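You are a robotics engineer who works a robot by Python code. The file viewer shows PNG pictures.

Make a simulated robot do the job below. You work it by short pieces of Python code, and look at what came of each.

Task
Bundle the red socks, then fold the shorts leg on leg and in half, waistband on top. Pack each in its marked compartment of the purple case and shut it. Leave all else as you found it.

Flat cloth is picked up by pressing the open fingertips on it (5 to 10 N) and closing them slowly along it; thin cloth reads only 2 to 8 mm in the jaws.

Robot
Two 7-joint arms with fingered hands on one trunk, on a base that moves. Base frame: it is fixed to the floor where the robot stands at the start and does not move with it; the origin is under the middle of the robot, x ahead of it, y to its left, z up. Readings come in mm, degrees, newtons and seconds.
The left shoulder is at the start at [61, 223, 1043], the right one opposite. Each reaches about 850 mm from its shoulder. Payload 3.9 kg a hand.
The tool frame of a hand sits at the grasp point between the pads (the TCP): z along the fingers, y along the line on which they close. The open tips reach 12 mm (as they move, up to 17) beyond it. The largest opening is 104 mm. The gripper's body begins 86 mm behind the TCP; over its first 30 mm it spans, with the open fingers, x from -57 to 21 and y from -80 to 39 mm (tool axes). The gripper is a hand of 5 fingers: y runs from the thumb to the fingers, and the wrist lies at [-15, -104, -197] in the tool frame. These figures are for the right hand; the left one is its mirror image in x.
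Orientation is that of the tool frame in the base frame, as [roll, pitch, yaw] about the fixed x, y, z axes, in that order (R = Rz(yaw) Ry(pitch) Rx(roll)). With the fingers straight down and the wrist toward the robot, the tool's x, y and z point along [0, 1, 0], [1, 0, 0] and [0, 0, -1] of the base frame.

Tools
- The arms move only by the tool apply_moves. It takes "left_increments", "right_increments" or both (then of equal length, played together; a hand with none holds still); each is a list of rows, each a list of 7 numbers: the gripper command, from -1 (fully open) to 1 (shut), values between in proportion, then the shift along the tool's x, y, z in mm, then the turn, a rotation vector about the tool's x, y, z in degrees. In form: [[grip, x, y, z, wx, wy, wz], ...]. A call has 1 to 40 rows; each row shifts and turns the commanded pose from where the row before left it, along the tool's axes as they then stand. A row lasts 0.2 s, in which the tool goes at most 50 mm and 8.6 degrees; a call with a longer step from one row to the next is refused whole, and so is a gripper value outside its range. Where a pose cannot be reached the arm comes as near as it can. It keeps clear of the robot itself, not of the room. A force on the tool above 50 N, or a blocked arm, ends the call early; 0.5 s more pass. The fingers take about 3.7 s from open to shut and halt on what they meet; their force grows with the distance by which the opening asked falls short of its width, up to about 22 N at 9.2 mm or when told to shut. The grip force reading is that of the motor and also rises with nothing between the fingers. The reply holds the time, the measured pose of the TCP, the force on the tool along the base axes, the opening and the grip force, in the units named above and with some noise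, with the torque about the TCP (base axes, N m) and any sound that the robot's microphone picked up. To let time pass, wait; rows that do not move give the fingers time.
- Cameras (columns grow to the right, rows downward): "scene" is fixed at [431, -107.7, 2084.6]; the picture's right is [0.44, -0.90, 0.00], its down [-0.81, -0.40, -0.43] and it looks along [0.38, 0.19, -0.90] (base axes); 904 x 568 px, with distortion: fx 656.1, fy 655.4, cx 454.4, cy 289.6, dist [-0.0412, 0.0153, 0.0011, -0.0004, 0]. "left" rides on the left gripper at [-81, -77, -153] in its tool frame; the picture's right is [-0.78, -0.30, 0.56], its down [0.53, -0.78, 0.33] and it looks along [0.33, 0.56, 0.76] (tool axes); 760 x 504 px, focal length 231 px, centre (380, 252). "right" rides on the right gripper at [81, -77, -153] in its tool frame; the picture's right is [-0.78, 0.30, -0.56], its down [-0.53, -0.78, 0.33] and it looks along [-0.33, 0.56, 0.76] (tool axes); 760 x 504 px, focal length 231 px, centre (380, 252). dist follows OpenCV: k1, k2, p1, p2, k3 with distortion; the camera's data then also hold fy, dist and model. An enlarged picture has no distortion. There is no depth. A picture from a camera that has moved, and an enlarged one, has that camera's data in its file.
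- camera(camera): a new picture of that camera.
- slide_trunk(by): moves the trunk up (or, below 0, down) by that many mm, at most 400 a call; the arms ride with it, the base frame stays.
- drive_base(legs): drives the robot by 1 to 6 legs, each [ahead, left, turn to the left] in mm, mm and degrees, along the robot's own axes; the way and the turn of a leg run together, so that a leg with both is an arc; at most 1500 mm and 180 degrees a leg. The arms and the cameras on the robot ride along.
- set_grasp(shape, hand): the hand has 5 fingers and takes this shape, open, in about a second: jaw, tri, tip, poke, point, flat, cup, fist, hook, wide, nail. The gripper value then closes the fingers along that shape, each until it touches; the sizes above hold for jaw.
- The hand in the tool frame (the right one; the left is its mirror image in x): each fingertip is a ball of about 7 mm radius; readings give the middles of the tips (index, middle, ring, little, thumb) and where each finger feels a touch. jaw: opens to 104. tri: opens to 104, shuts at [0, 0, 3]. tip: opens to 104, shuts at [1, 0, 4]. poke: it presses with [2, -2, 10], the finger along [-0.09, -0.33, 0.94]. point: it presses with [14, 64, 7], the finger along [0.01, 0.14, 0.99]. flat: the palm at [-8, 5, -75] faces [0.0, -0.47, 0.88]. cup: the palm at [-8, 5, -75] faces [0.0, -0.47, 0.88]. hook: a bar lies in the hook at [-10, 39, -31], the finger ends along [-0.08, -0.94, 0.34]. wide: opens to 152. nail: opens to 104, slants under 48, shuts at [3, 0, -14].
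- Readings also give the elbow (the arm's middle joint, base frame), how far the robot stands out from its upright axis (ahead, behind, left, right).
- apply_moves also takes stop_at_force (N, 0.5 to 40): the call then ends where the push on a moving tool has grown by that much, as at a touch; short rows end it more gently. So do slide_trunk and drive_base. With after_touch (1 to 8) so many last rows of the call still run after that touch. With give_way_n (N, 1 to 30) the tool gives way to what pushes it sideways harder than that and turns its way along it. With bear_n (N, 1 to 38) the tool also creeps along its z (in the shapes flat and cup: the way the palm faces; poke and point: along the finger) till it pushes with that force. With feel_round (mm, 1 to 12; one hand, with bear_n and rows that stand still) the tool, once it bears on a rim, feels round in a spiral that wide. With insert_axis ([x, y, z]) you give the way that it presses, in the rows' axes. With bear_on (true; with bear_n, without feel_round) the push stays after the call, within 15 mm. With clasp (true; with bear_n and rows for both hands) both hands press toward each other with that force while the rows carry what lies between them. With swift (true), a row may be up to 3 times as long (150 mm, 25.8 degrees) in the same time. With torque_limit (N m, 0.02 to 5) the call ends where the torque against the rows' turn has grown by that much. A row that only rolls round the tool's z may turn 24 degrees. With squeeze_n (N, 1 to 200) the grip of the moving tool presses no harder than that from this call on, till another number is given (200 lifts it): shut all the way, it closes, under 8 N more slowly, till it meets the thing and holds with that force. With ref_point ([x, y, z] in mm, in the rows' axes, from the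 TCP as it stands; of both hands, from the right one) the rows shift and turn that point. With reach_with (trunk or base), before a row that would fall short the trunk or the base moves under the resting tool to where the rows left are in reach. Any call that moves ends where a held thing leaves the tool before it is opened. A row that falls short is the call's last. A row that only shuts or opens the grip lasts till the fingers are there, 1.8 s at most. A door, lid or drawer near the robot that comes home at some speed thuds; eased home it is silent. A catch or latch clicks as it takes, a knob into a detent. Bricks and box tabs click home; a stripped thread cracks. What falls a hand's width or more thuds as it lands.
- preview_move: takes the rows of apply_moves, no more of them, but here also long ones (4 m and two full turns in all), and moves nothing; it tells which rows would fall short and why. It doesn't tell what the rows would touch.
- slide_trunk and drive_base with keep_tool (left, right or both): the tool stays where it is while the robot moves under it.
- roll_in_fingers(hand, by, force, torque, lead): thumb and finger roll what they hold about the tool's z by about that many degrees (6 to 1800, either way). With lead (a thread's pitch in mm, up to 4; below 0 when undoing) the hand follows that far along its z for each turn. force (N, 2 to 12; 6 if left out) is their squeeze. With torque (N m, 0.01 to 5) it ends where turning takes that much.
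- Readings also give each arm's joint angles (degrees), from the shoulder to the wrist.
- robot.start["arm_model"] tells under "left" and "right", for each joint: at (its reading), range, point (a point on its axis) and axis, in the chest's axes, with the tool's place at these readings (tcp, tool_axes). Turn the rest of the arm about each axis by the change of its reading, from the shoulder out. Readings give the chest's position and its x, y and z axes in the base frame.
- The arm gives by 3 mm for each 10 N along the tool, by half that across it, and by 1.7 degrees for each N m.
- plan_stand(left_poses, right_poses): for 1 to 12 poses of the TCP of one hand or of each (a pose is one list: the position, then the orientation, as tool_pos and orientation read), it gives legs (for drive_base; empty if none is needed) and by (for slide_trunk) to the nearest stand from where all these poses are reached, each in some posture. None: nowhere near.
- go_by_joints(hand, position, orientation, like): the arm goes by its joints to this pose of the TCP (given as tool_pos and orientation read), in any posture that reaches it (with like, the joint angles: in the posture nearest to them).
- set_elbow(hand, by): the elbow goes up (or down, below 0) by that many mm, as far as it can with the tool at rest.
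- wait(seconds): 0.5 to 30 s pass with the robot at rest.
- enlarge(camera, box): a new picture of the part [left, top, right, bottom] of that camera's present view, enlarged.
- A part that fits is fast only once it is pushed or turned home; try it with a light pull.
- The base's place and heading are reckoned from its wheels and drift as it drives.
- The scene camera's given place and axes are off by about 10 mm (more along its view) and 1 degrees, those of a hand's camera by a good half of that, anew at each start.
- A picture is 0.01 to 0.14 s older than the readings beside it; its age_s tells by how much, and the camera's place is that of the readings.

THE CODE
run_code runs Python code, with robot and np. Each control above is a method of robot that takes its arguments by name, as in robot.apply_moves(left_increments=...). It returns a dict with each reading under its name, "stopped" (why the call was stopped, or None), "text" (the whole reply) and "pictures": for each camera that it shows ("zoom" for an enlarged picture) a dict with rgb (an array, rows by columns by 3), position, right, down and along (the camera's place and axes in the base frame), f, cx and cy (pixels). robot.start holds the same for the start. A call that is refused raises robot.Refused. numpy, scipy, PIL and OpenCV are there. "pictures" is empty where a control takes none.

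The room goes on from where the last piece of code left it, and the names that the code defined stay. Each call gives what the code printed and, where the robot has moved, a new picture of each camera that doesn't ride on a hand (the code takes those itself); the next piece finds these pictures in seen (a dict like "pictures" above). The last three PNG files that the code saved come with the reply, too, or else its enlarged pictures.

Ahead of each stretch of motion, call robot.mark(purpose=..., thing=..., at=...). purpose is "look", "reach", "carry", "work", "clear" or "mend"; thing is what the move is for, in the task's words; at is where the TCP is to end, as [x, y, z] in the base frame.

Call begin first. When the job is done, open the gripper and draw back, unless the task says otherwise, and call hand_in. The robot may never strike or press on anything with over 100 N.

Request:
begin()

```text
The code runs in /workdir/runs/start0.
time_s: 0.0
left_tool_pos: [418.1, 130.5, 1289.2]
left_orientation: [-179.8, 0.1, 90.2]
left_contact_force: [0.0, 0.0, 0.0]
left_wrist_torque: [0.0, 0.0, 0.0]
left_gripper_width: 103.7
left_finger_force: 0.1
left_shape: jaw
left_fingertips: [[-6.1, 57.6, 3.1], [11.1, 59.1, 3.4], [27.9, 60.2, 1.0], [43.4, 57.2, -18.7], [-0.2, -58.4, 1.7]]
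left_joint angles: [158.6, 28.4, -86.7, 77.5, 106.1, -107.1, 52.3]
left_elbow: [215.0, 361.0, 1297.0]
right_tool_pos: [442.4, -242.8, 1299.7]
right_orientation: [-179.9, -0.1, 90.0]
right_contact_force: [0.0, 0.0, 0.0]
right_wrist_torque: [0.0, 0.0, 0.0]
right_gripper_width: 103.7
right_finger_force: 0.1
right_shape: jaw
right_fingertips: [[7.0, 58.6, 3.2], [-10.6, 59.2, 4.1], [-28.7, 58.8, 0.0], [-43.1, 57.4, -19.0], [-0.1, -58.7, 2.6]]
right_joint angles: [161.0, 38.1, -93.7, 72.1, -75.2, 106.2, -144.5]
right_elbow: [193.0, -409.0, 1279.0]
trunk travel left (down, up): [-168.0, 223.0]
robot x, y, heading: [1.9, 4.4, 0.2]
stands out: [520.0, 430.0, 430.0, 480.0]
chest position: [22.4, -0.5, 1049.6]
chest axes: [[0.9841, 0.0001, -0.1778], [0.0, 1.0, 0.0005], [0.1778, -0.0004, 0.9841]]
at 0 s; pictures: scene
```

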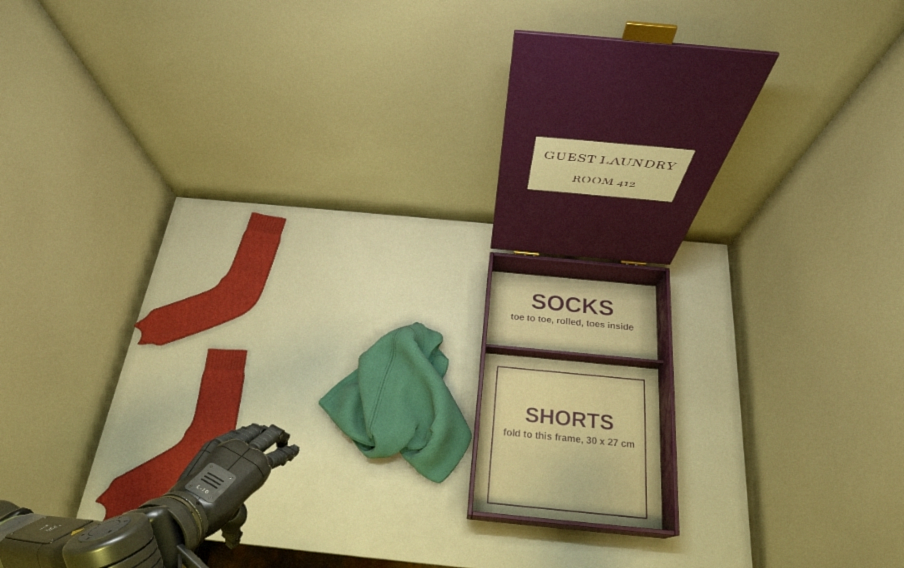

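```python
from PIL import Image
import cv2, json
print(robot.start.keys())
print({k:v for k,v in robot.start['pictures']['scene'].items() if k!='rgb'})
print(robot.start['arm_model'])
def save(p,name):
    Image.fromarray(np.asarray(p['rgb']).astype(np.uint8)).save(name)
L=robot.camera(camera='left'); R=robot.camera(camera='right')
print(L['text'])
save(L['pictures']['left'],'l.png'); save(R['pictures']['right'],'r.png')
z=robot.enlarge(camera='scene',box=[290,290,500,500])
print({k:v for k,v in z['pictures']['zoom'].items() if k!='rgb'})
save(z['pictures']['zoom'],'z.png')
```

```text
dict_keys(['stopped', 'text', 'time_s', 'left_tool_pos', 'left_orientation', 'left_contact_force', 'left_wrist_torque', 'left_gripper_width', 'left_finger_force', 'left_shape', 'left_fingertips', 'left_joint angles', 'left_elbow', 'right_tool_pos', 'right_orientation', 'right_contact_force', 'right_wrist_torque', 'right_gripper_width', 'right_finger_force', 'right_shape', 'right_fingertips', 'right_joint angles', 'right_elbow', 'trunk travel left (down, up)', 'robot x, y, heading', 'stands out', 'chest position', 'chest axes', 'pictures', 'arm_model'])
{'position': array([ 431. , -107.7, 2084.6]), 'right': array([ 0.4446, -0.8957,  0.    ]), 'down': array([-0.8096, -0.4018, -0.4279]), 'along': array([ 0.3833,  0.1903, -0.9038]), 'f': 656.1, 'cx': 454.4, 'cy': 289.6, 'fy': 655.4, 'dist': array([-0.0412,  0.0153,  0.0011, -0.0004,  0.    ]), 'model': 'radial', 'age_s': 0.047}
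{'left': {'at': [158.6, 28.38, -86.66, 77.5, 106.11, -107.05, 52.33], 'range': [[-66.0, 170.0], [-23.0, 147.0], [-147.0, 147.0], [2.0, 144.0], [-164.0, 164.0], [-115.0, 115.0], [-172.0, 172.0]], 'point': [[38.7, 154.0, 0.4], [38.7, 223.5, 0.4], [70.2, 270.3, 80.9], [145.9, 361.8, 278.0], [169.6, 301.9, 353.0], [207.5, 146.8, 482.5], [247.8, 146.8, 445.1]], 'axis': [[-0.0001, -1.0, 0.0004], [-0.9315, 0.0002, 0.3637], [-0.3201, -0.4757, -0.8193], [0.94, -0.0516, -0.3373], [-0.1847, 0.7544, -0.63], [-0.5365, -0.6144, -0.5785], [-0.7331, -0.0002, 0.6801]], 'slides': [False, False, False, False, False, False, False], 'tcp': [345.1, 131.7, 306.8], 'tool_axes': [[-0.003, 1.0, -0.0029], [0.9844, 0.0035, 0.1762], [0.1762, -0.0024, -0.9844]]}, 'right': {'at': [161.02, 38.08, -93.68, 72.06, -75.22, 106.19, -144.48], 'range': [[-66.0, 170.0], [-23.0, 147.0], [-147.0, 147.0], [2.0, 144.0], [-164.0, 164.0], [-115.0, 115.0], [-172.0, 172.0]], 'point': [[38.7, -153.1, 0.5], [38.7, -222.6, 0.6], [63.8, -283.2, 73.8], [127.5, -408.8, 255.8], [162.3, -371.4, 340.4], [229.4, -256.7, 497.4], [269.7, -256.7, 460.0]], 'axis': [[-0.0001, -1.0, 0.0004], [0.946, -0.0002, -0.3241], [0.2551, -0.6164, 0.745], [-0.9312, 0.0508, 0.3609], [0.3262, 0.5577, 0.7633], [-0.3947, 0.814, -0.4261], [0.734, 0.0003, -0.6792]], 'slides': [False, False, False, False, False, False, False], 'tcp': [367.1, -241.6, 321.8], 'tool_axes': [[-0.0001, 1.0, 0.0004], [0.9841, 0.0, 0.1774], [0.1774, 0.0004, -0.9841]]}}
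taken
{'position': array([ 431. , -107.7, 2084.6]), 'right': array([ 0.4446, -0.8957,  0.    ]), 'down': array([-0.8096, -0.4018, -0.4279]), 'along': array([ 0.3833,  0.1903, -0.9038]), 'f': 1771.7, 'cx': 613.3, 'cy': -1.0, 'age_s': 0.047}
at 0 s; pictures: l.png, r.png, z.png
```

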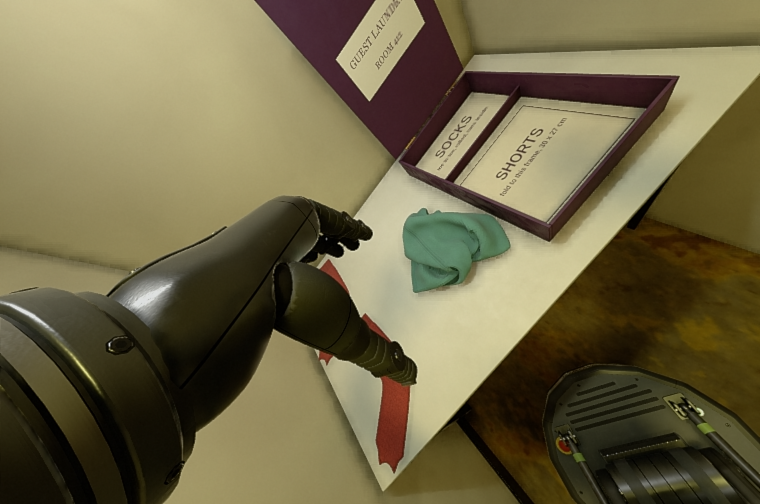

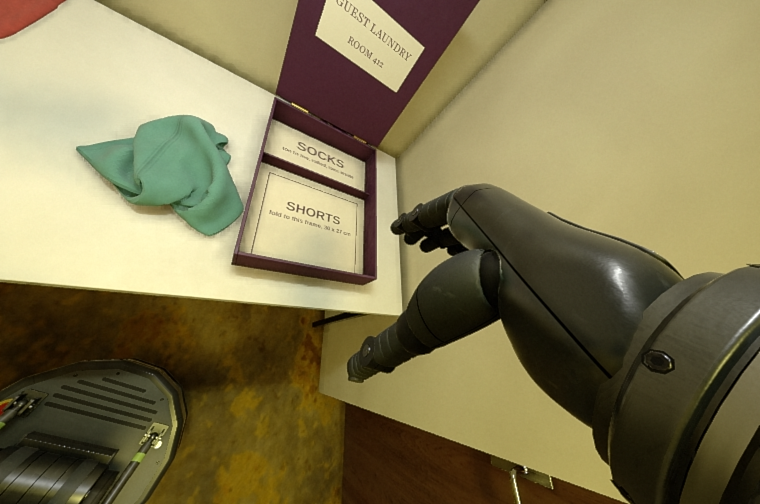

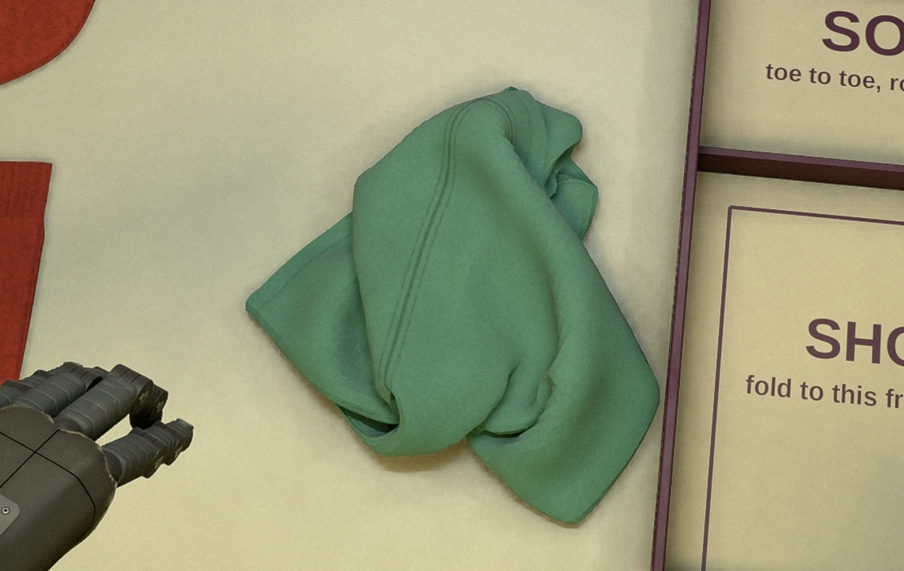

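```python
from scipy.spatial.transform import Rotation as Rot
np.set_printoptions(precision=1,suppress=True,linewidth=160)
def ray(p,u,v):
    fy=p.get('fy',p['f'])
    if p.get('dist') is not None:
        K=np.array([[p['f'],0,p['cx']],[0,fy,p['cy']],[0,0,1]])
        x,y=cv2.undistortPoints(np.array([[[u,v]]],float),K,np.array(p['dist'],float))[0,0]
    else:
        x,y=(u-p['cx'])/p['f'],(v-p['cy'])/fy
    d=np.array(p['right'])*x+np.array(p['down'])*y+np.array(p['along'])
    return np.array(p['position'],float),d/np.linalg.norm(d)
def hit(p,u,v,z):
    o,d=ray(p,u,v); return o+d*(z-o[2])/d[2]
def tri(*obs):
    A=np.zeros((3,3));b=np.zeros(3);rs=[]
    for p,u,v in obs:
        o,d=ray(p,u,v);M=np.eye(3)-np.outer(d,d);A+=M;b+=M@o;rs.append((o,M))
    X=np.linalg.solve(A,b)
    return X,np.array([np.linalg.norm(M@(X-o)) for o,M in rs])
def proj(p,X):
    X=np.atleast_2d(np.array(X,float))-np.array(p['position'])
    x=X@np.array(p['right']);y=X@np.array(p['down']);z=X@np.array(p['along'])
    x=x/z;y=y/z
    if p.get('dist') is not None:
        k1,k2,p1,p2,k3=p['dist'];r2=x*x+y*y;g=1+k1*r2+k2*r2*r2+k3*r2**3
        x,y=x*g+2*p1*x*y+p2*(r2+2*x*x),y*g+p1*(r2+2*y*y)+2*p2*x*y
    return np.stack([p['f']*x+p['cx'],p.get('fy',p['f'])*y+p['cy']],-1)
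S0=robot.start['pictures']['scene'];L0=L['pictures']['left'];R0=R['pictures']['right']
print({k:v for k,v in L0.items() if k!='rgb'})
print({k:v for k,v in R0.items() if k!='rgb'})
for n,o in {'case near-left top':[(S0,467,517),(L0,550,229),(R0,233,263)],
 'case near-right top':[(S0,679,535),(L0,679,76),(R0,377,279)],
 'case far-left top':[(S0,491,252),(L0,399,160),(R0,275,97)],
 'case far-right top':[(S0,670,266),(L0,464,70),(R0,376,148)],
 'shorts left tip':[(S0,319,403),(L0,414,292),(R0,77,148)],
 'table far right':[(S0,727,245),(L0,474,55),(R0,395,157)],
 'table near left':[(S0,77,519),(L0,384,490)]}.items():
    print(n,*tri(*o))
z=robot.enlarge(camera='scene',box=[110,180,330,360]);save(z['pictures']['zoom'],'z1.png')
z=robot.enlarge(camera='scene',box=[450,230,700,550]);save(z['pictures']['zoom'],'z2.png')
z=robot.enlarge(camera='scene',box=[570,0,730,100]);save(z['pictures']['zoom'],'z3.png')
```

```text
{'position': array([ 341.8,   48.6, 1441.4]), 'right': array([-0.3, -0.8, -0.6]), 'down': array([-0.8,  0.5, -0.3]), 'along': array([ 0.6,  0.3, -0.8]), 'f': 231.3, 'cx': 380.0, 'cy': 252.0, 'age_s': 0.041}
{'position': array([ 365.5, -161.1, 1453.8]), 'right': array([ 0.3, -0.8,  0.6]), 'down': array([-0.8, -0.5, -0.3]), 'along': array([ 0.6, -0.3, -0.8]), 'f': 231.3, 'cx': 380.0, 'cy': 252.0, 'age_s': 0.03}
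case near-left top [545.7 -85.1 876. ] [19.1  9.5 13.6]
case near-right top [ 678.8 -415.5  907.2] [11.3  5.6  6.1]
case far-left top [1052.   110.5  873.8] [ 7.7 12.2  5. ]
case far-right top [1182.7 -234.3  885.6] [5.1 7.1 2.1]
shorts left tip [622.9 291.9 784.3] [10.9 15.9  8.1]
table far right [1346.6 -341.9  799.8] [4.3 7.7 4.1]
table near left [195.1 630.3 705.7] [23.7 23.7]
at 0 s; pictures: z1.png, z2.png, z3.png
```

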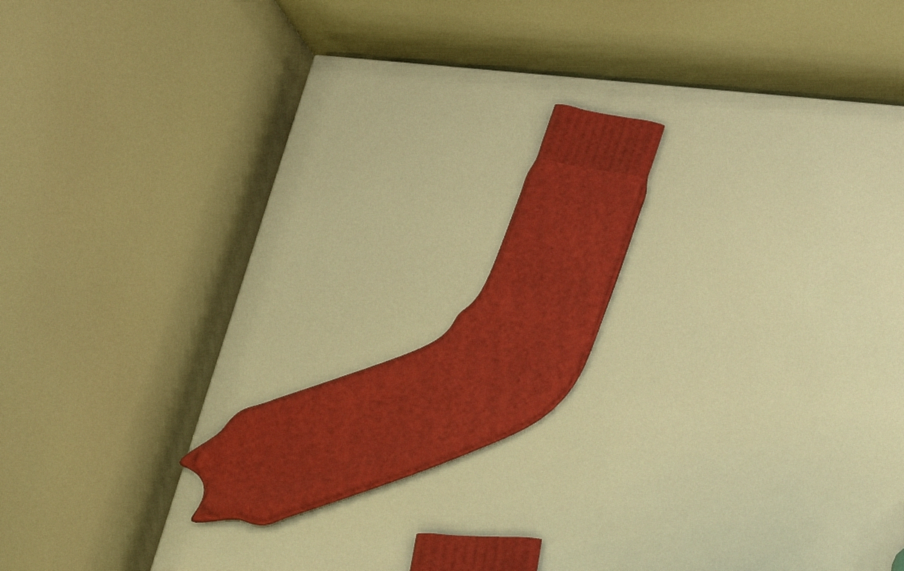

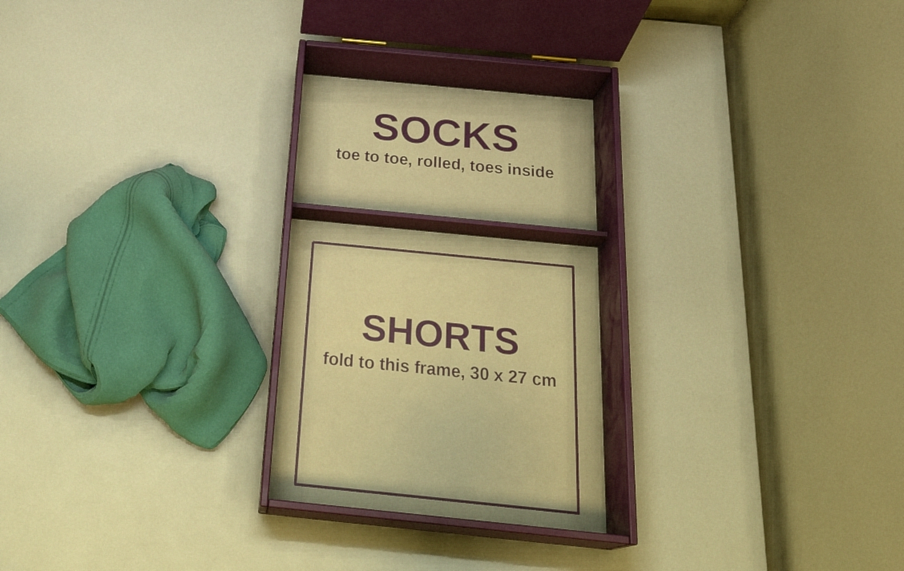

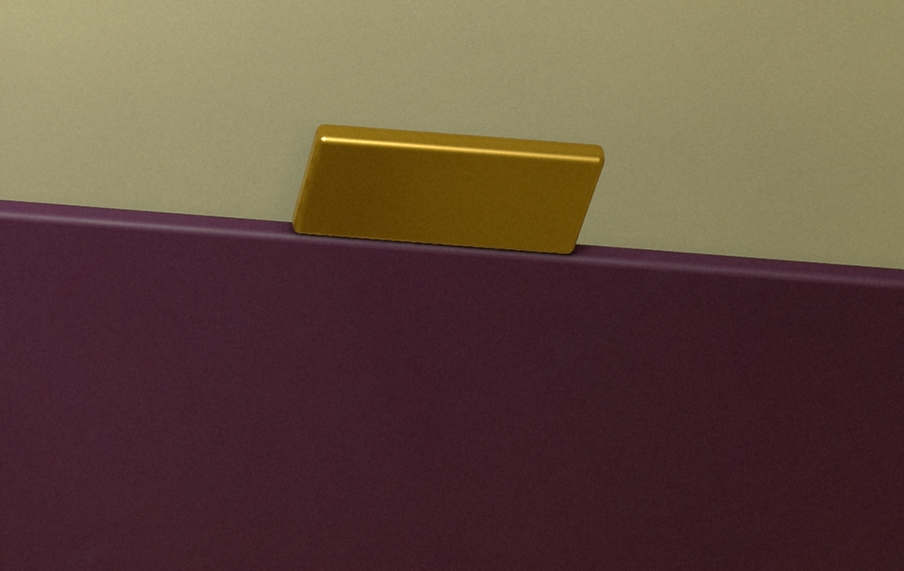

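```python
zl=robot.enlarge(camera='left',box=[385,40,700,260])['pictures']['zoom'];save(zl,'z1.png')
zr=robot.enlarge(camera='right',box=[200,80,420,300])['pictures']['zoom'];save(zr,'z2.png')
zs=robot.enlarge(camera='scene',box=[450,230,700,550])['pictures']['zoom'];save(zs,'z3.png')
for z in (zl,zr,zs): print(z['rgb'].shape,z['f'],z['cx'],z['cy'])
```

```text
(504, 760, 3) 530.0 7.7 485.7
(504, 760, 3) 530.0 540.4 394.0
(571, 904, 3) 1158.0 236.7 106.0
at 0 s; pictures: z1.png, z2.png, z3.png
```

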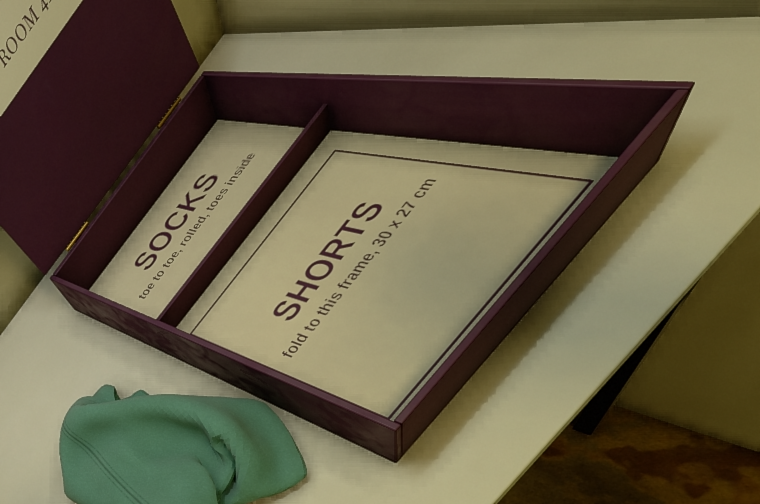

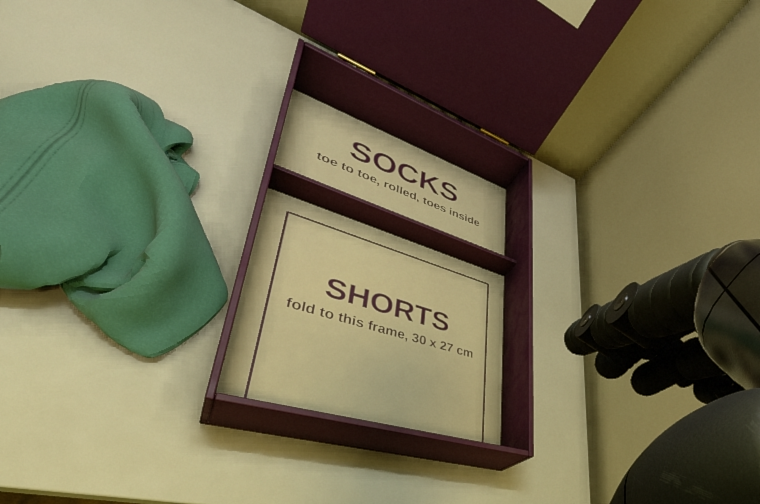

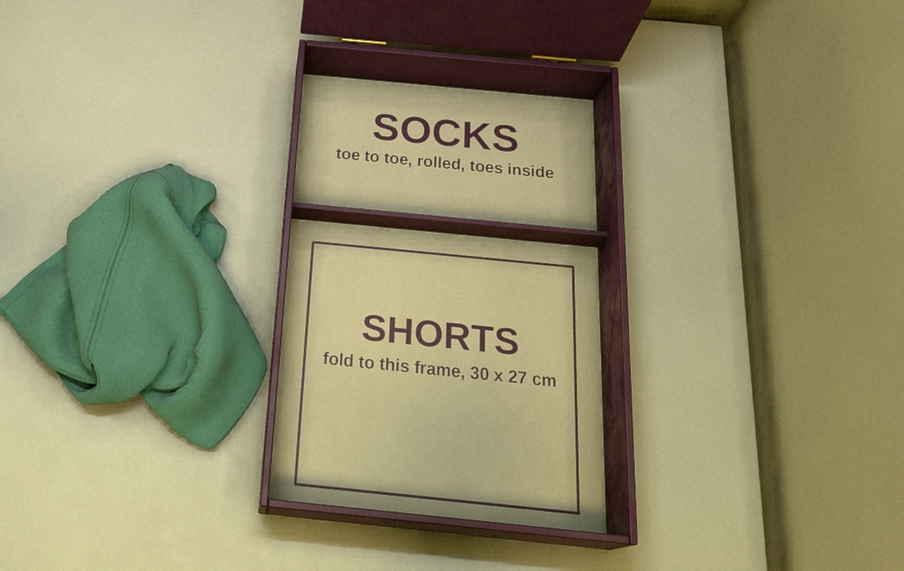

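```python
from scipy.optimize import least_squares
def adj(p,c):
    # c: 3 pos (camera axes), 3 rot (camera axes, deg)
    q=dict(p);M=np.array([p['right'],p['down'],p['along']],float).T
    U,_,Vt=np.linalg.svd(M);M=U@Vt
    M2=M@Rot.from_rotvec(np.radians(c[3:])).as_matrix()
    q['position']=np.array(p['position'])+M@c[:3];q['right'],q['down'],q['along']=M2.T
    return q
cams={'s':zs,'r':zr,'l':zl,'S':S0,'L':L0,'R':R0}
# name: level, observations
P={'fFL':('floor',{'s':(313,242),'r':(287,212)}),
'fFR':('floor',{'s':(574,266),'r':(488,283),'l':(335,151)}),
'fNR':('floor',{'s':(579,513),'l':(591,181)}),
'fNL':('floor',{'s':(295,485)}),
'iFR':('floor',{'s':(593,99),'r':(506,189),'l':(217,121)}),
'tNL':('top',{'s':(259.5,506),'r':(205,397),'l':(400,424)}),
'tNR':('top',{'s':(637,543),'r':(533,456),'l':(694,83)}),
'tFL':('top',{'s':(300,40),'r':(299,39),'l':(51,278)}),
'tFR':('top',{'s':(618,68),'r':(532,158),'l':(204,72)}),
'bNL':('tab',{'s':(259,513),'r':(200,422),'l':(397,463)}),
'TFR':('tab',{'s':(722,26),'r':(575,179),'l':(224,34)}),
'TNL':('tab',{'S':(77,519),'L':(384,490)}),
'tip':('tab',{'S':(319,403),'L':(414,292),'R':(77,148)}),
}
names=list(P)
def unpack(x):
    return {'s':x[0:6],'l':x[6:12],'r':x[12:18]},dict(tab=x[18],floor=x[19],top=x[20]),x[21:].reshape(-1,2)
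def res(x):
    c,lv,xy=unpack(x);r=[]
    for i,n in enumerate(names):
        X=[*xy[i],lv[P[n][0]]+(5 if n=='tip' else 0)]
        for k,uv in P[n][1].items():
            w=1/1.0 if n not in('tip','TNL') else 1/3
            r+=list((proj(adj(cams[k],c[k.lower()]),X)[0]-uv)*w)
    r+=list(c['s']/[8,8,15,.7,.7,.7])+list(c['l']/[4,4,6,.4,.4,.4])+list(c['r']/[4,4,6,.4,.4,.4])
    g=lambda n:xy[names.index(n)]
    for a,b,d in(('fFL','fFR','fFR'),):pass
    r+=[((g('fFL')-g('fFR'))@(g('fNR')-g('fFR')))/300, *((g('fFL')-g('fFR'))-(g('fNL')-g('fNR')))]
    r+=[((g('tFL')-g('tFR'))@(g('tNR')-g('tFR')))/500, *((g('tFL')-g('tFR'))-(g('tNL')-g('tNR')))]
    r+=list((g('bNL')-g('tNL'))/2)
    return np.array(r)
x0=np.r_[np.zeros(18),795,803,880,np.concatenate([hit(cams[list(P[n][1])[0]],*list(P[n][1].values())[0],800)[:2] for n in names])]
so=least_squares(res,x0,loss='soft_l1');c,lv,xy=unpack(so.x)
np.set_printoptions(precision=2)
print(c,lv);print(dict(zip(names,xy)));print(res(so.x))
g=lambda n:xy[names.index(n)]
for a,b in(('fFL','fFR'),('fNR','fFR'),('tNL','tNR'),('tNL','tFL')):
    d=g(b)-g(a);print(a,b,np.linalg.norm(d),np.degrees(np.arctan2(d[1],d[0])))
```

```text
{'s': array([ 4.22,  2.88, 13.45, -1.17, -0.2 , -0.95]), 'l': array([-6.82,  0.6 , -0.97,  0.47,  0.01,  0.33]), 'r': array([ 0.72,  1.93,  3.08,  0.16, -0.2 , -0.09])} {'tab': np.float64(831.3068627928301), 'floor': np.float64(837.615130256655), 'top': np.float64(912.5784725471374)}
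{'fFL': array([821.39, -10.79]), 'fFR': array([ 928.88, -277.67]), 'fNR': array([ 688.92, -373.79]), 'fNL': array([ 581.21, -106.93]), 'iFR': array([1129.85, -226.49]), 'tNL': array([540.11, -86.54]), 'tNR': array([ 672.34, -415.7 ]), 'tFL': array([1004.18,   98.81]), 'tFR': array([1136.2 , -230.33]), 'bNL': array([540.72, -85.85]), 'TFR': array([1297.59, -332.75]), 'TNL': array([211.04, 537.18]), 'tip': array([599.16, 263.05])}
[-0.24 -0.06  0.23 -0.13 -0.41 -0.1  -0.06  0.44  0.02  0.07  0.36 -0.21  0.31  0.23  0.08 -0.21  0.   -0.04 -0.61 -0.38  0.4  -0.35  1.15 -0.08  0.5   0.21
 -0.91  4.58  0.1   0.95 -0.23 -0.45 -0.17 -0.38  0.03  0.3   0.1  -0.66 -0.35 -0.28 -0.63 -0.1  -0.23  0.99  0.06 -0.32 -0.5  -0.41 -0.29  0.34  0.55 -0.81
  0.3   0.19  0.46 -0.19 -0.16  0.76 -0.09  0.47 -0.35 -0.4  -0.22 -0.26  0.12  0.06  0.08  0.24  0.53  0.36  0.9  -1.68 -0.29 -1.36 -1.71  0.15 -0.16  1.18
  0.02  0.83  0.18  0.48  0.51  0.41 -0.5  -0.23  0.46  0.23  0.02  0.47  0.19 -0.02  0.3   0.34]
fFL fFR 287.7143930082665 -68.06276460100476
fNR fFR 258.4952908026962 21.83103428566271
tNL tNR 354.7251495251214 -68.11498287038842
tNL tFL 499.7053465429533 21.771311583603644
at 0 s; pictures: none, as the robot has not moved
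```

```python
def Rm(o): return Rot.from_euler('xyz',o,degrees=True).as_matrix()
st=robot.start
tips=np.array(st['left_tool_pos'])+np.array(st['left_fingertips'])@Rm(st['left_orientation']).T
zh=robot.enlarge(camera='scene',box=[180,410,330,560])['pictures']['zoom']
im=zh['rgb'].copy()
for t in tips:
    for pp,col in((zh,(255,0,0)),(adj(zh,c['s']),(0,0,255))):
        u,v=proj(pp,t)[0];cv2.circle(im,(int(u),int(v)),4,col,-1)
Image.fromarray(im).save('z1.png');print(tips)
```

```text
[[ 475.71  124.6  1285.91]
 [ 477.15  141.8  1285.57]
 [ 478.2   158.61 1287.94]
 [ 475.21  174.13 1307.62]
 [ 359.7   130.09 1287.7 ]]
at 0 s; pictures: z1.png
```

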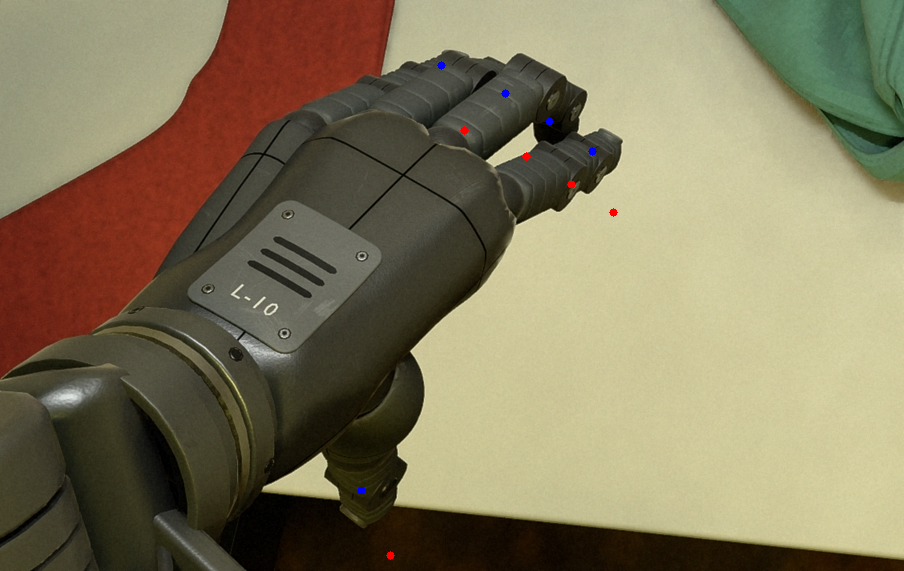

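```python
def res2(x):
    c,lv,xy=unpack(x);g=lambda n:xy[names.index(n)]
    r=list(res(x))
    r+=[(np.linalg.norm(g('fFL')-g('fFR'))-300)/4,(np.linalg.norm(g('fNR')-g('fFR'))-270)/4]
    q=adj(zh,c['s'])
    r+=list((proj(q,tips[0])[0]-(592,160))/10)+list((proj(q,tips[4])[0]-(364,498))/10)
    return np.array(r)
so=least_squares(res2,so.x,loss='soft_l1');c,lv,xy=unpack(so.x)
print(c,lv);g=lambda n:xy[names.index(n)]
for a,b in(('fFL','fFR'),('fNR','fFR'),('tNL','tNR'),('tNL','tFL')):
    d=g(b)-g(a);print(a,b,np.linalg.norm(d),np.degrees(np.arctan2(d[1],d[0])))
TH=21.8
T=Rot.from_euler('z',TH,degrees=True).as_matrix()   # table axes (u away, v left) in base
def B(u,v,z): return T@np.array([u,v,z],float)
def U(X): return np.array(X,float)@T
for n in names: print(n,U([*g(n),0])[:2])
ZT=lv['tab']
def topmap(p,z=None,u=(330,1150),v=(-850,520),s=1.0,grid=50,name='map.png'):
    z=ZT if z is None else z
    us=np.arange(u[1],u[0],-1/s);vs=np.arange(v[1],v[0],-1/s)
    VV,UU=np.meshgrid(vs,us)
    X=np.stack([UU.ravel(),VV.ravel(),np.full(UU.size,z)],-1)@T.T
    uv=proj(p,X).reshape(*UU.shape,2).astype(np.float32)
    im=cv2.remap(np.ascontiguousarray(p['rgb']).astype(np.uint8),uv[...,0],uv[...,1],cv2.INTER_CUBIC)
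    raw=im.copy()
    if grid:
        ov=im.copy()
        for a in range(int(np.ceil(u[0]/grid))*grid,int(u[1]),grid):
            y=int((u[1]-a)*s);cv2.line(ov,(0,y),(im.shape[1],y),(0,0,255),1)
        for a in range(int(np.ceil(v[0]/grid))*grid,int(v[1]),grid):
            x=int((v[1]-a)*s);cv2.line(ov,(x,0),(x,im.shape[0]),(0,0,255),1)
        im=cv2.addWeighted(ov,.25,im,.75,0)
        for a in range(int(np.ceil(u[0]/grid))*grid,int(u[1]),grid):
            cv2.putText(im,str(a),(2,int((u[1]-a)*s)-2),0,.4,(0,0,0),1,cv2.LINE_AA)
        for a in range(int(np.ceil(v[0]/grid))*grid,int(v[1]),grid):
            cv2.putText(im,str(a),(int((v[1]-a)*s)+2,12),0,.4,(0,0,0),1,cv2.LINE_AA)
    if name: Image.fromarray(im).save(name)
    return raw
topmap(adj(S0,c['s']),name='z1.png');
topmap(adj(L0,c['l']),name='z2.png');
topmap(adj(R0,c['r']),z=250,u=(-400,900),v=(-1000,500),s=.7,grid=100,name='z3.png');
```

```text
{'s': array([ 6.8 , -1.13, -1.71, -0.92, -0.14, -0.96]), 'l': array([-7.66,  1.93,  1.65,  0.45, -0.06,  0.38]), 'r': array([ 1.96,  3.54,  6.82,  0.15, -0.11, -0.09])} {'tab': np.float64(808.1381967955323), 'floor': np.float64(814.6679463157702), 'top': np.float64(892.8079523400218)}
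fFL fFR 297.3460003697988 -68.07826919371242
fNR fFR 267.2601609241389 21.798224290952916
tNL tNR 366.092590426592 -68.13434913107177
tNL tFL 516.2627654859805 21.73295183152353
fFL [ 774.67 -320.44]
fFR [ 775.3  -617.78]
fNR [ 508.04 -617.78]
fNL [ 507.22 -320.43]
iFR [ 988.04 -646.05]
tNL [ 475.4  -284.94]
tNR [ 475.82 -651.03]
tFL [ 991.66 -285.55]
tFR [ 991.84 -651.6 ]
bNL [ 476.49 -284.67]
TFR [1108.51 -812.69]
TNL [399.46 438.65]
tip [666.58  27.41]
at 0 s; pictures: z1.png, z2.png, z3.png
```

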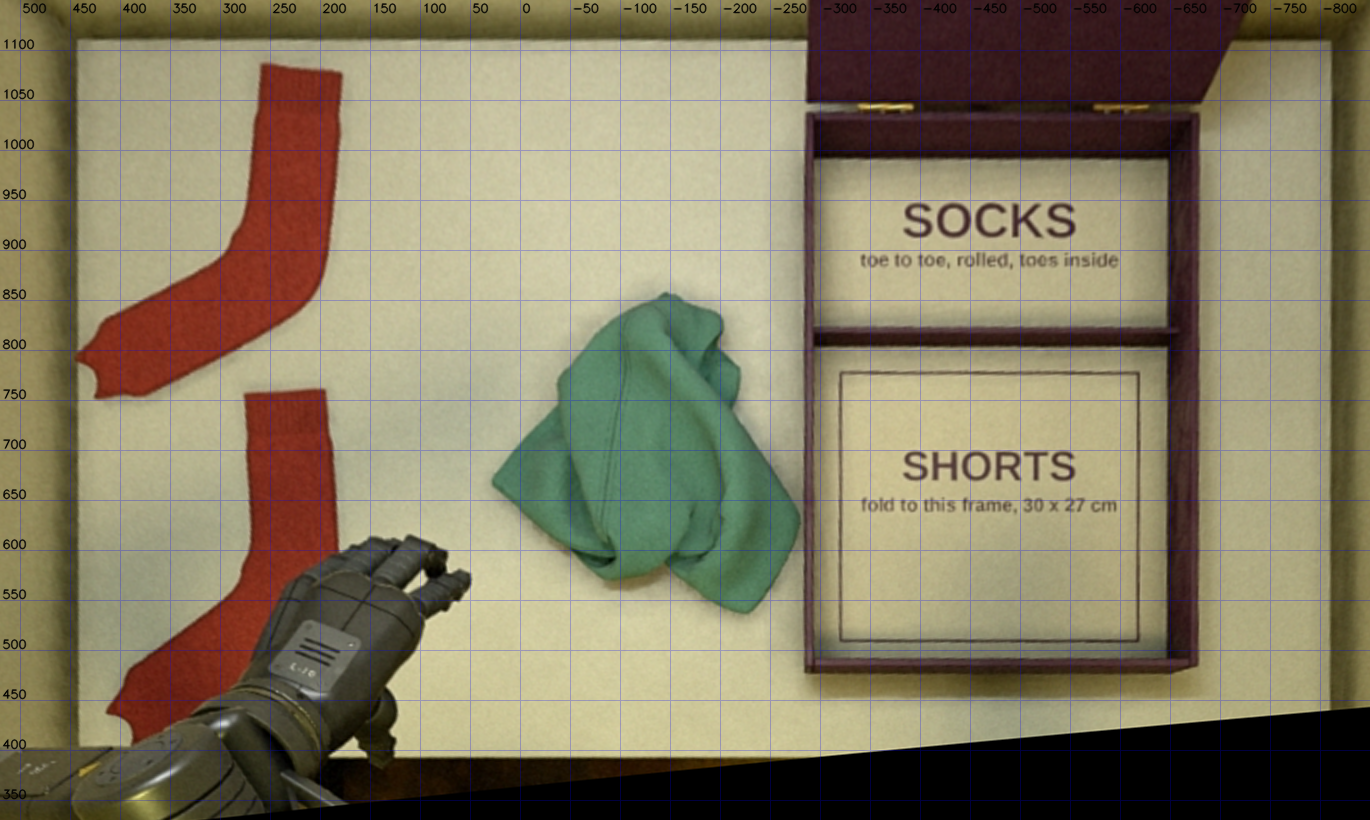

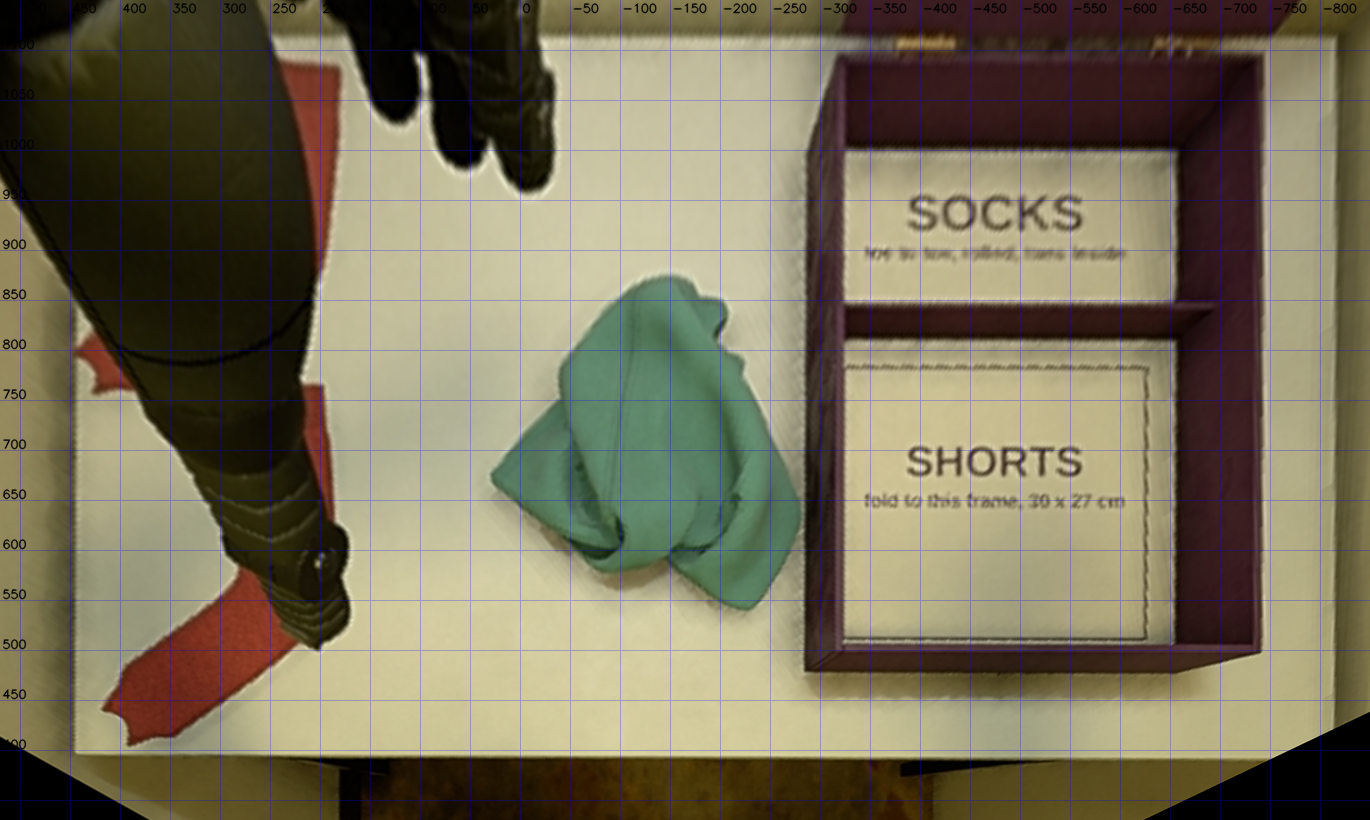

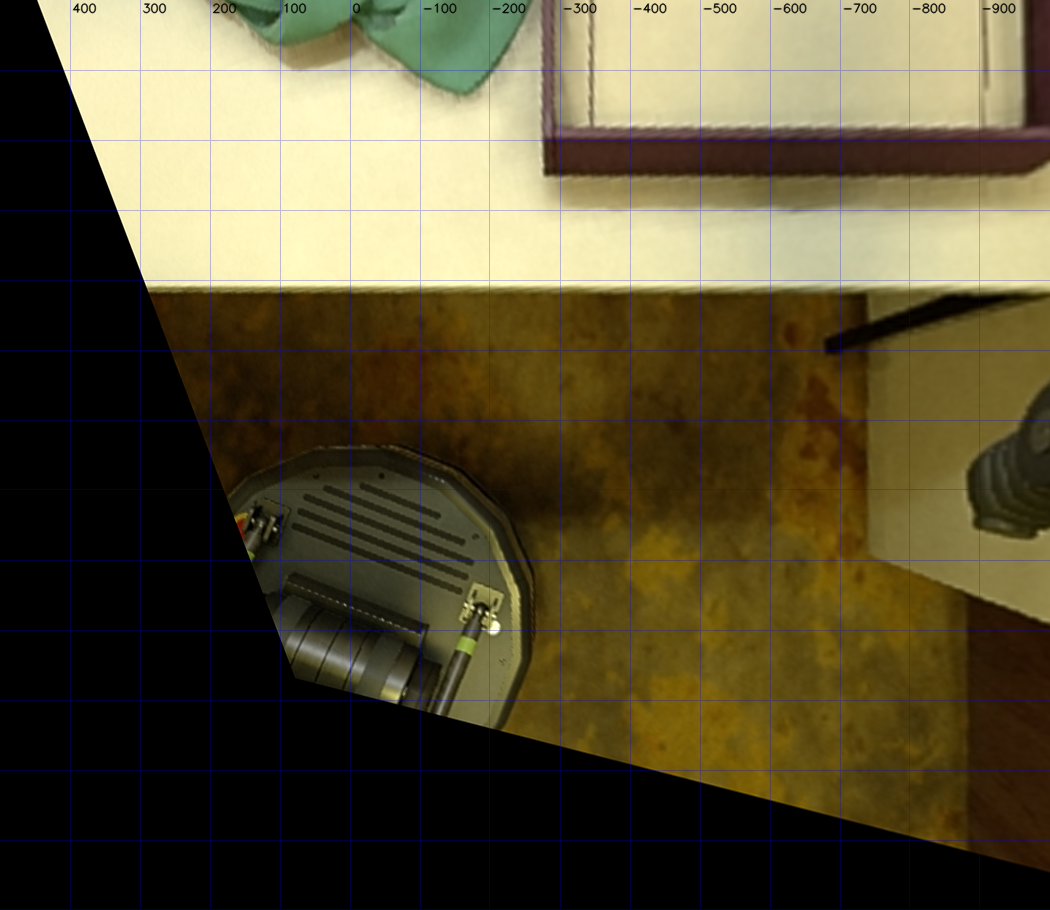

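```python
z=robot.enlarge(camera='scene',box=[120,270,270,365])['pictures']['zoom'];save(z,'z1.png')
z=robot.enlarge(camera='right',box=[65,100,265,245])['pictures']['zoom'];save(z,'z2.png')
z=robot.enlarge(camera='left',box=[385,195,525,300])['pictures']['zoom'];save(z,'z3.png')
Sa,La,Ra=adj(S0,c['s']),adj(L0,c['l']),adj(R0,c['r'])
print('right wall floor',U(hit(Ra,323,312,0)),U(hit(Ra,320,393,0)),U(hit(Ra,345,402,0)))
print('left wall floor',U(hit(La,470,410,0)),U(hit(La,468,425,0)))
print('right wall floor L',U(hit(La,645,215,0)),U(hit(La,758,250,0)))
print('leg',U(hit(Ra,314,324,0)),U(hit(La,630,226,0)),U(hit(La,455,422,0)),U(hit(La,520,500,0)))
# far corners (vertical lines)
print('corner L',U(hit(Sa,172,188,808)),'corner R',U(hit(Sa,735,240,808)))
print('lid', [ (U(X),e) for X,e in [tri((Sa,535,137),(La,335,55)),tri((Sa,528,189),(La,370,101),(Ra,315,33)),tri((Sa,676,201),(La,425,23),(Ra,397,92)),tri((Sa,695,150),(Ra,425,49))]])
```

```text
right wall floor [ 510.61 -822.39    0.  ] [  64.83 -845.26    0.  ] [    5.2  -1003.51     0.  ]
left wall floor [420.81 407.42   0.  ] [385.76 467.41   0.  ]
right wall floor L [ 421.98 -848.59    0.  ] [  99.31 -852.58    0.  ]
leg [ 434.98 -771.91    0.  ] [ 436.34 -776.77   -0.  ] [434.02 512.86   0.  ] [ 85.44 498.38   0.  ]
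corner L [1132.66  458.82  808.  ] corner R [1123.07 -830.89  808.  ]
lid [(array([1029.59, -336.66, 1230.72]), array([0.06, 0.06])), (array([1020.96, -338.55, 1093.18]), array([1.84, 1.51, 1.88])), (array([1028.4 , -604.11, 1088.22]), array([3.8 , 2.64, 1.76])), (array([1041.07, -600.54, 1217.47]), array([1.78, 1.78]))]
at 0 s; pictures: z1.png, z2.png, z3.png
```

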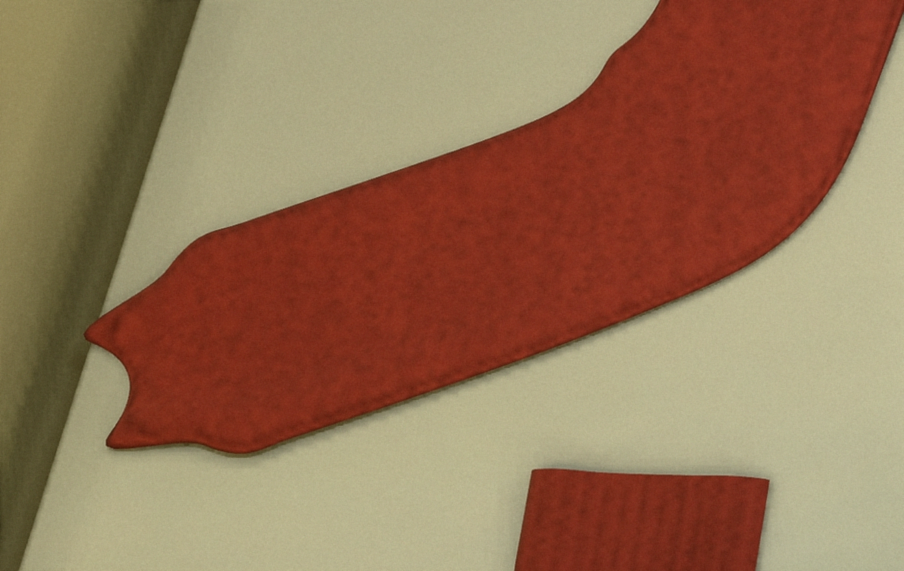

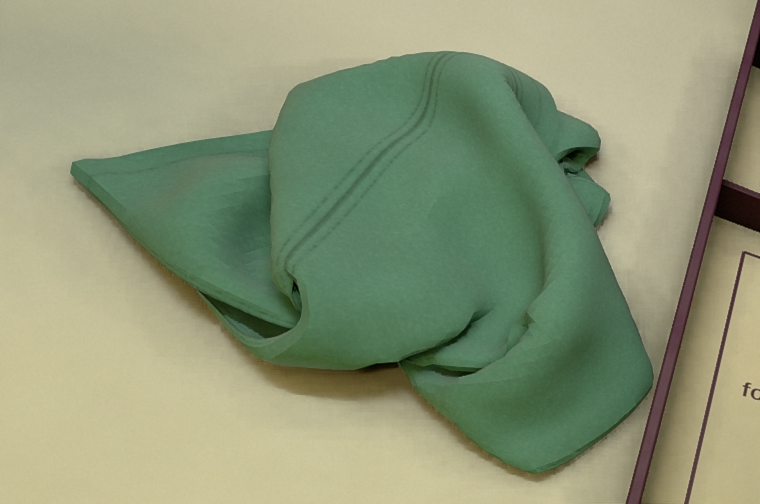

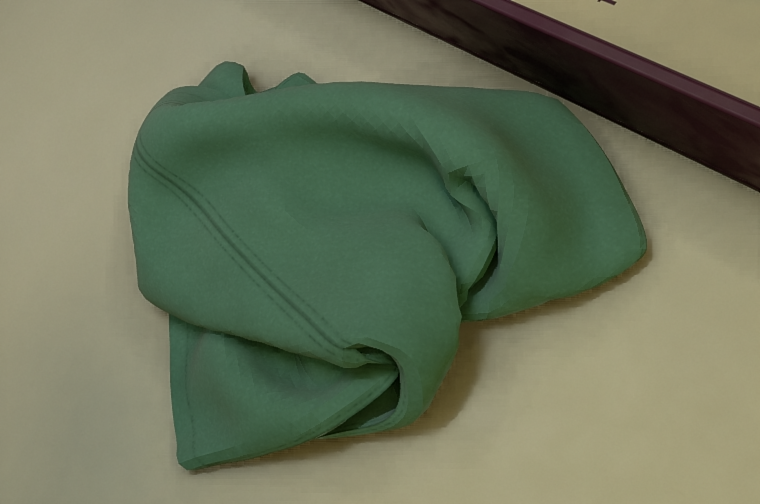

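```python
def RT(head,pitch=0,roll=0):
    # tool down, tool y along table heading 'head'; pitch>0 leans the fingers toward tool y; roll about tool y
    return Rot.from_euler('z',TH+head+90,degrees=True).as_matrix()@np.diag([1,-1,-1.])@Rot.from_euler('x',-pitch,degrees=True).as_matrix()@Rot.from_euler('y',roll,degrees=True).as_matrix()
def pose6(p,R): return list(map(float,p))+list(map(float,Rot.from_matrix(R).as_euler('xyz',degrees=True)))
print(RT(-TH),RT(-TH,20))
for x in (700,760,800,850,900,950):
    r=robot.plan_stand(left_poses=[pose6([x,223,820],RT(-TH))])
    print(x,r['text'] if 'text' in r else r)
for x in (700,800,880):
    p0=np.array(st['left_tool_pos']);R0_=Rm(st['left_orientation'])
    d=R0_.T@(np.array([x,223,820])-p0)
    r=robot.preview_move(left_increments=[[-1,*map(float,d),0,0,0]])
    print(x,r)
```

```text
[[ 0.  1.  0.]
 [ 1. -0.  0.]
 [ 0.  0. -1.]] [[ 0.    0.94  0.34]
 [ 1.   -0.   -0.  ]
 [ 0.    0.34 -0.94]]
700 legs: []
by: -100.0
760 legs: [[75.0, 0.0, 0.0]]
by: -100.0
800 legs: [[150.0, 0.0, 0.0]]
by: 0.0
850 legs: [[150.0, 0.0, 0.0]]
by: -100.0
900 legs: [[225.0, 0.0, 0.0]]
by: 0.0
950 legs: [[300.0, 0.0, 0.0]]
by: 0.0
700 {'stopped': None, 'text': 'every row is in reach\nleft fingertips at the last pose, as now bent (base frame): [[757.0, 218.0, 818.0], [758.0, 235.0, 817.0], [759.0, 252.0, 821.0], [756.0, 267.0, 840.0], [640.0, 223.0, 820.0]]', 'every row is in reach': '', 'left fingertips at the last pose, as now bent (base frame)': [[757.0, 218.0, 818.0], [758.0, 235.0, 817.0], [759.0, 252.0, 821.0], [756.0, 267.0, 840.0], [640.0, 223.0, 820.0]], 'pictures': {}}
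800 {'stopped': None, 'text': 'left hand would fall short: row 1 (row 1: the arm is stretched; short by 6.0 mm and 0.0 degrees; the last pose is in reach with the trunk moved by -150.0 mm; with reach_with the robot looks for a place from which the rows are in reach)\nleft fingertips at the last pose, as now bent (base frame): [[857.0, 218.0, 819.0], [858.0, 235.0, 818.0], [859.0, 252.0, 822.0], [856.0, 267.0, 841.0], [740.0, 223.0, 820.0]]', 'left hand would fall short': 'row 1 (row 1: the arm is stretched; short by 6.0 mm and 0.0 degrees; the last pose is in reach with the trunk moved by -150.0 mm; with reach_with the robot looks for a place from which the rows are in reach)', 'left fingertips at the last pose, as now bent (base frame)': [[857.0, 218.0, 819.0], [858.0, 235.0, 818.0], [859.0, 252.0, 822.0], [856.0, 267.0, 841.0], [740.0, 223.0, 820.0]], 'pictures': {}}
880 {'stopped': None, 'text': 'left hand would fall short: row 1 (row 1: the arm is stretched; short by 123.0 mm and 0.0 degrees; no clear posture reaches the last pose from here; it does with the base 100.0 mm ahead and 0.0 to the left and the trunk moved by -150.0; with reach_with the robot looks for a place from which the rows are in reach)\nleft fingertips at the last pose, as now bent (base frame): [[937.0, 218.0, 819.0], [938.0, 235.0, 818.0], [939.0, 252.0, 822.0], [936.0, 267.0, 841.0], [820.0, 223.0, 820.0]]', 'left hand would fall short': 'row 1 (row 1: the arm is stretched; short by 123.0 mm and 0.0 degrees; no clear posture reaches the last pose from here; it does with the base 100.0 mm ahead and 0.0 to the left and the trunk moved by -150.0; with reach_with the robot looks for a place from which the rows are in reach)', 'left fingertips at the last pose, as now bent (base frame)': [[937.0, 218.0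, 819.0], [938.0, 235.0, 818.0], [939.0, 252.0, 822.0], [936.0, 267.0, 841.0], [820.0, 223.0, 820.0]], 'pictures': {}}
at 0 s; pictures: scene
```

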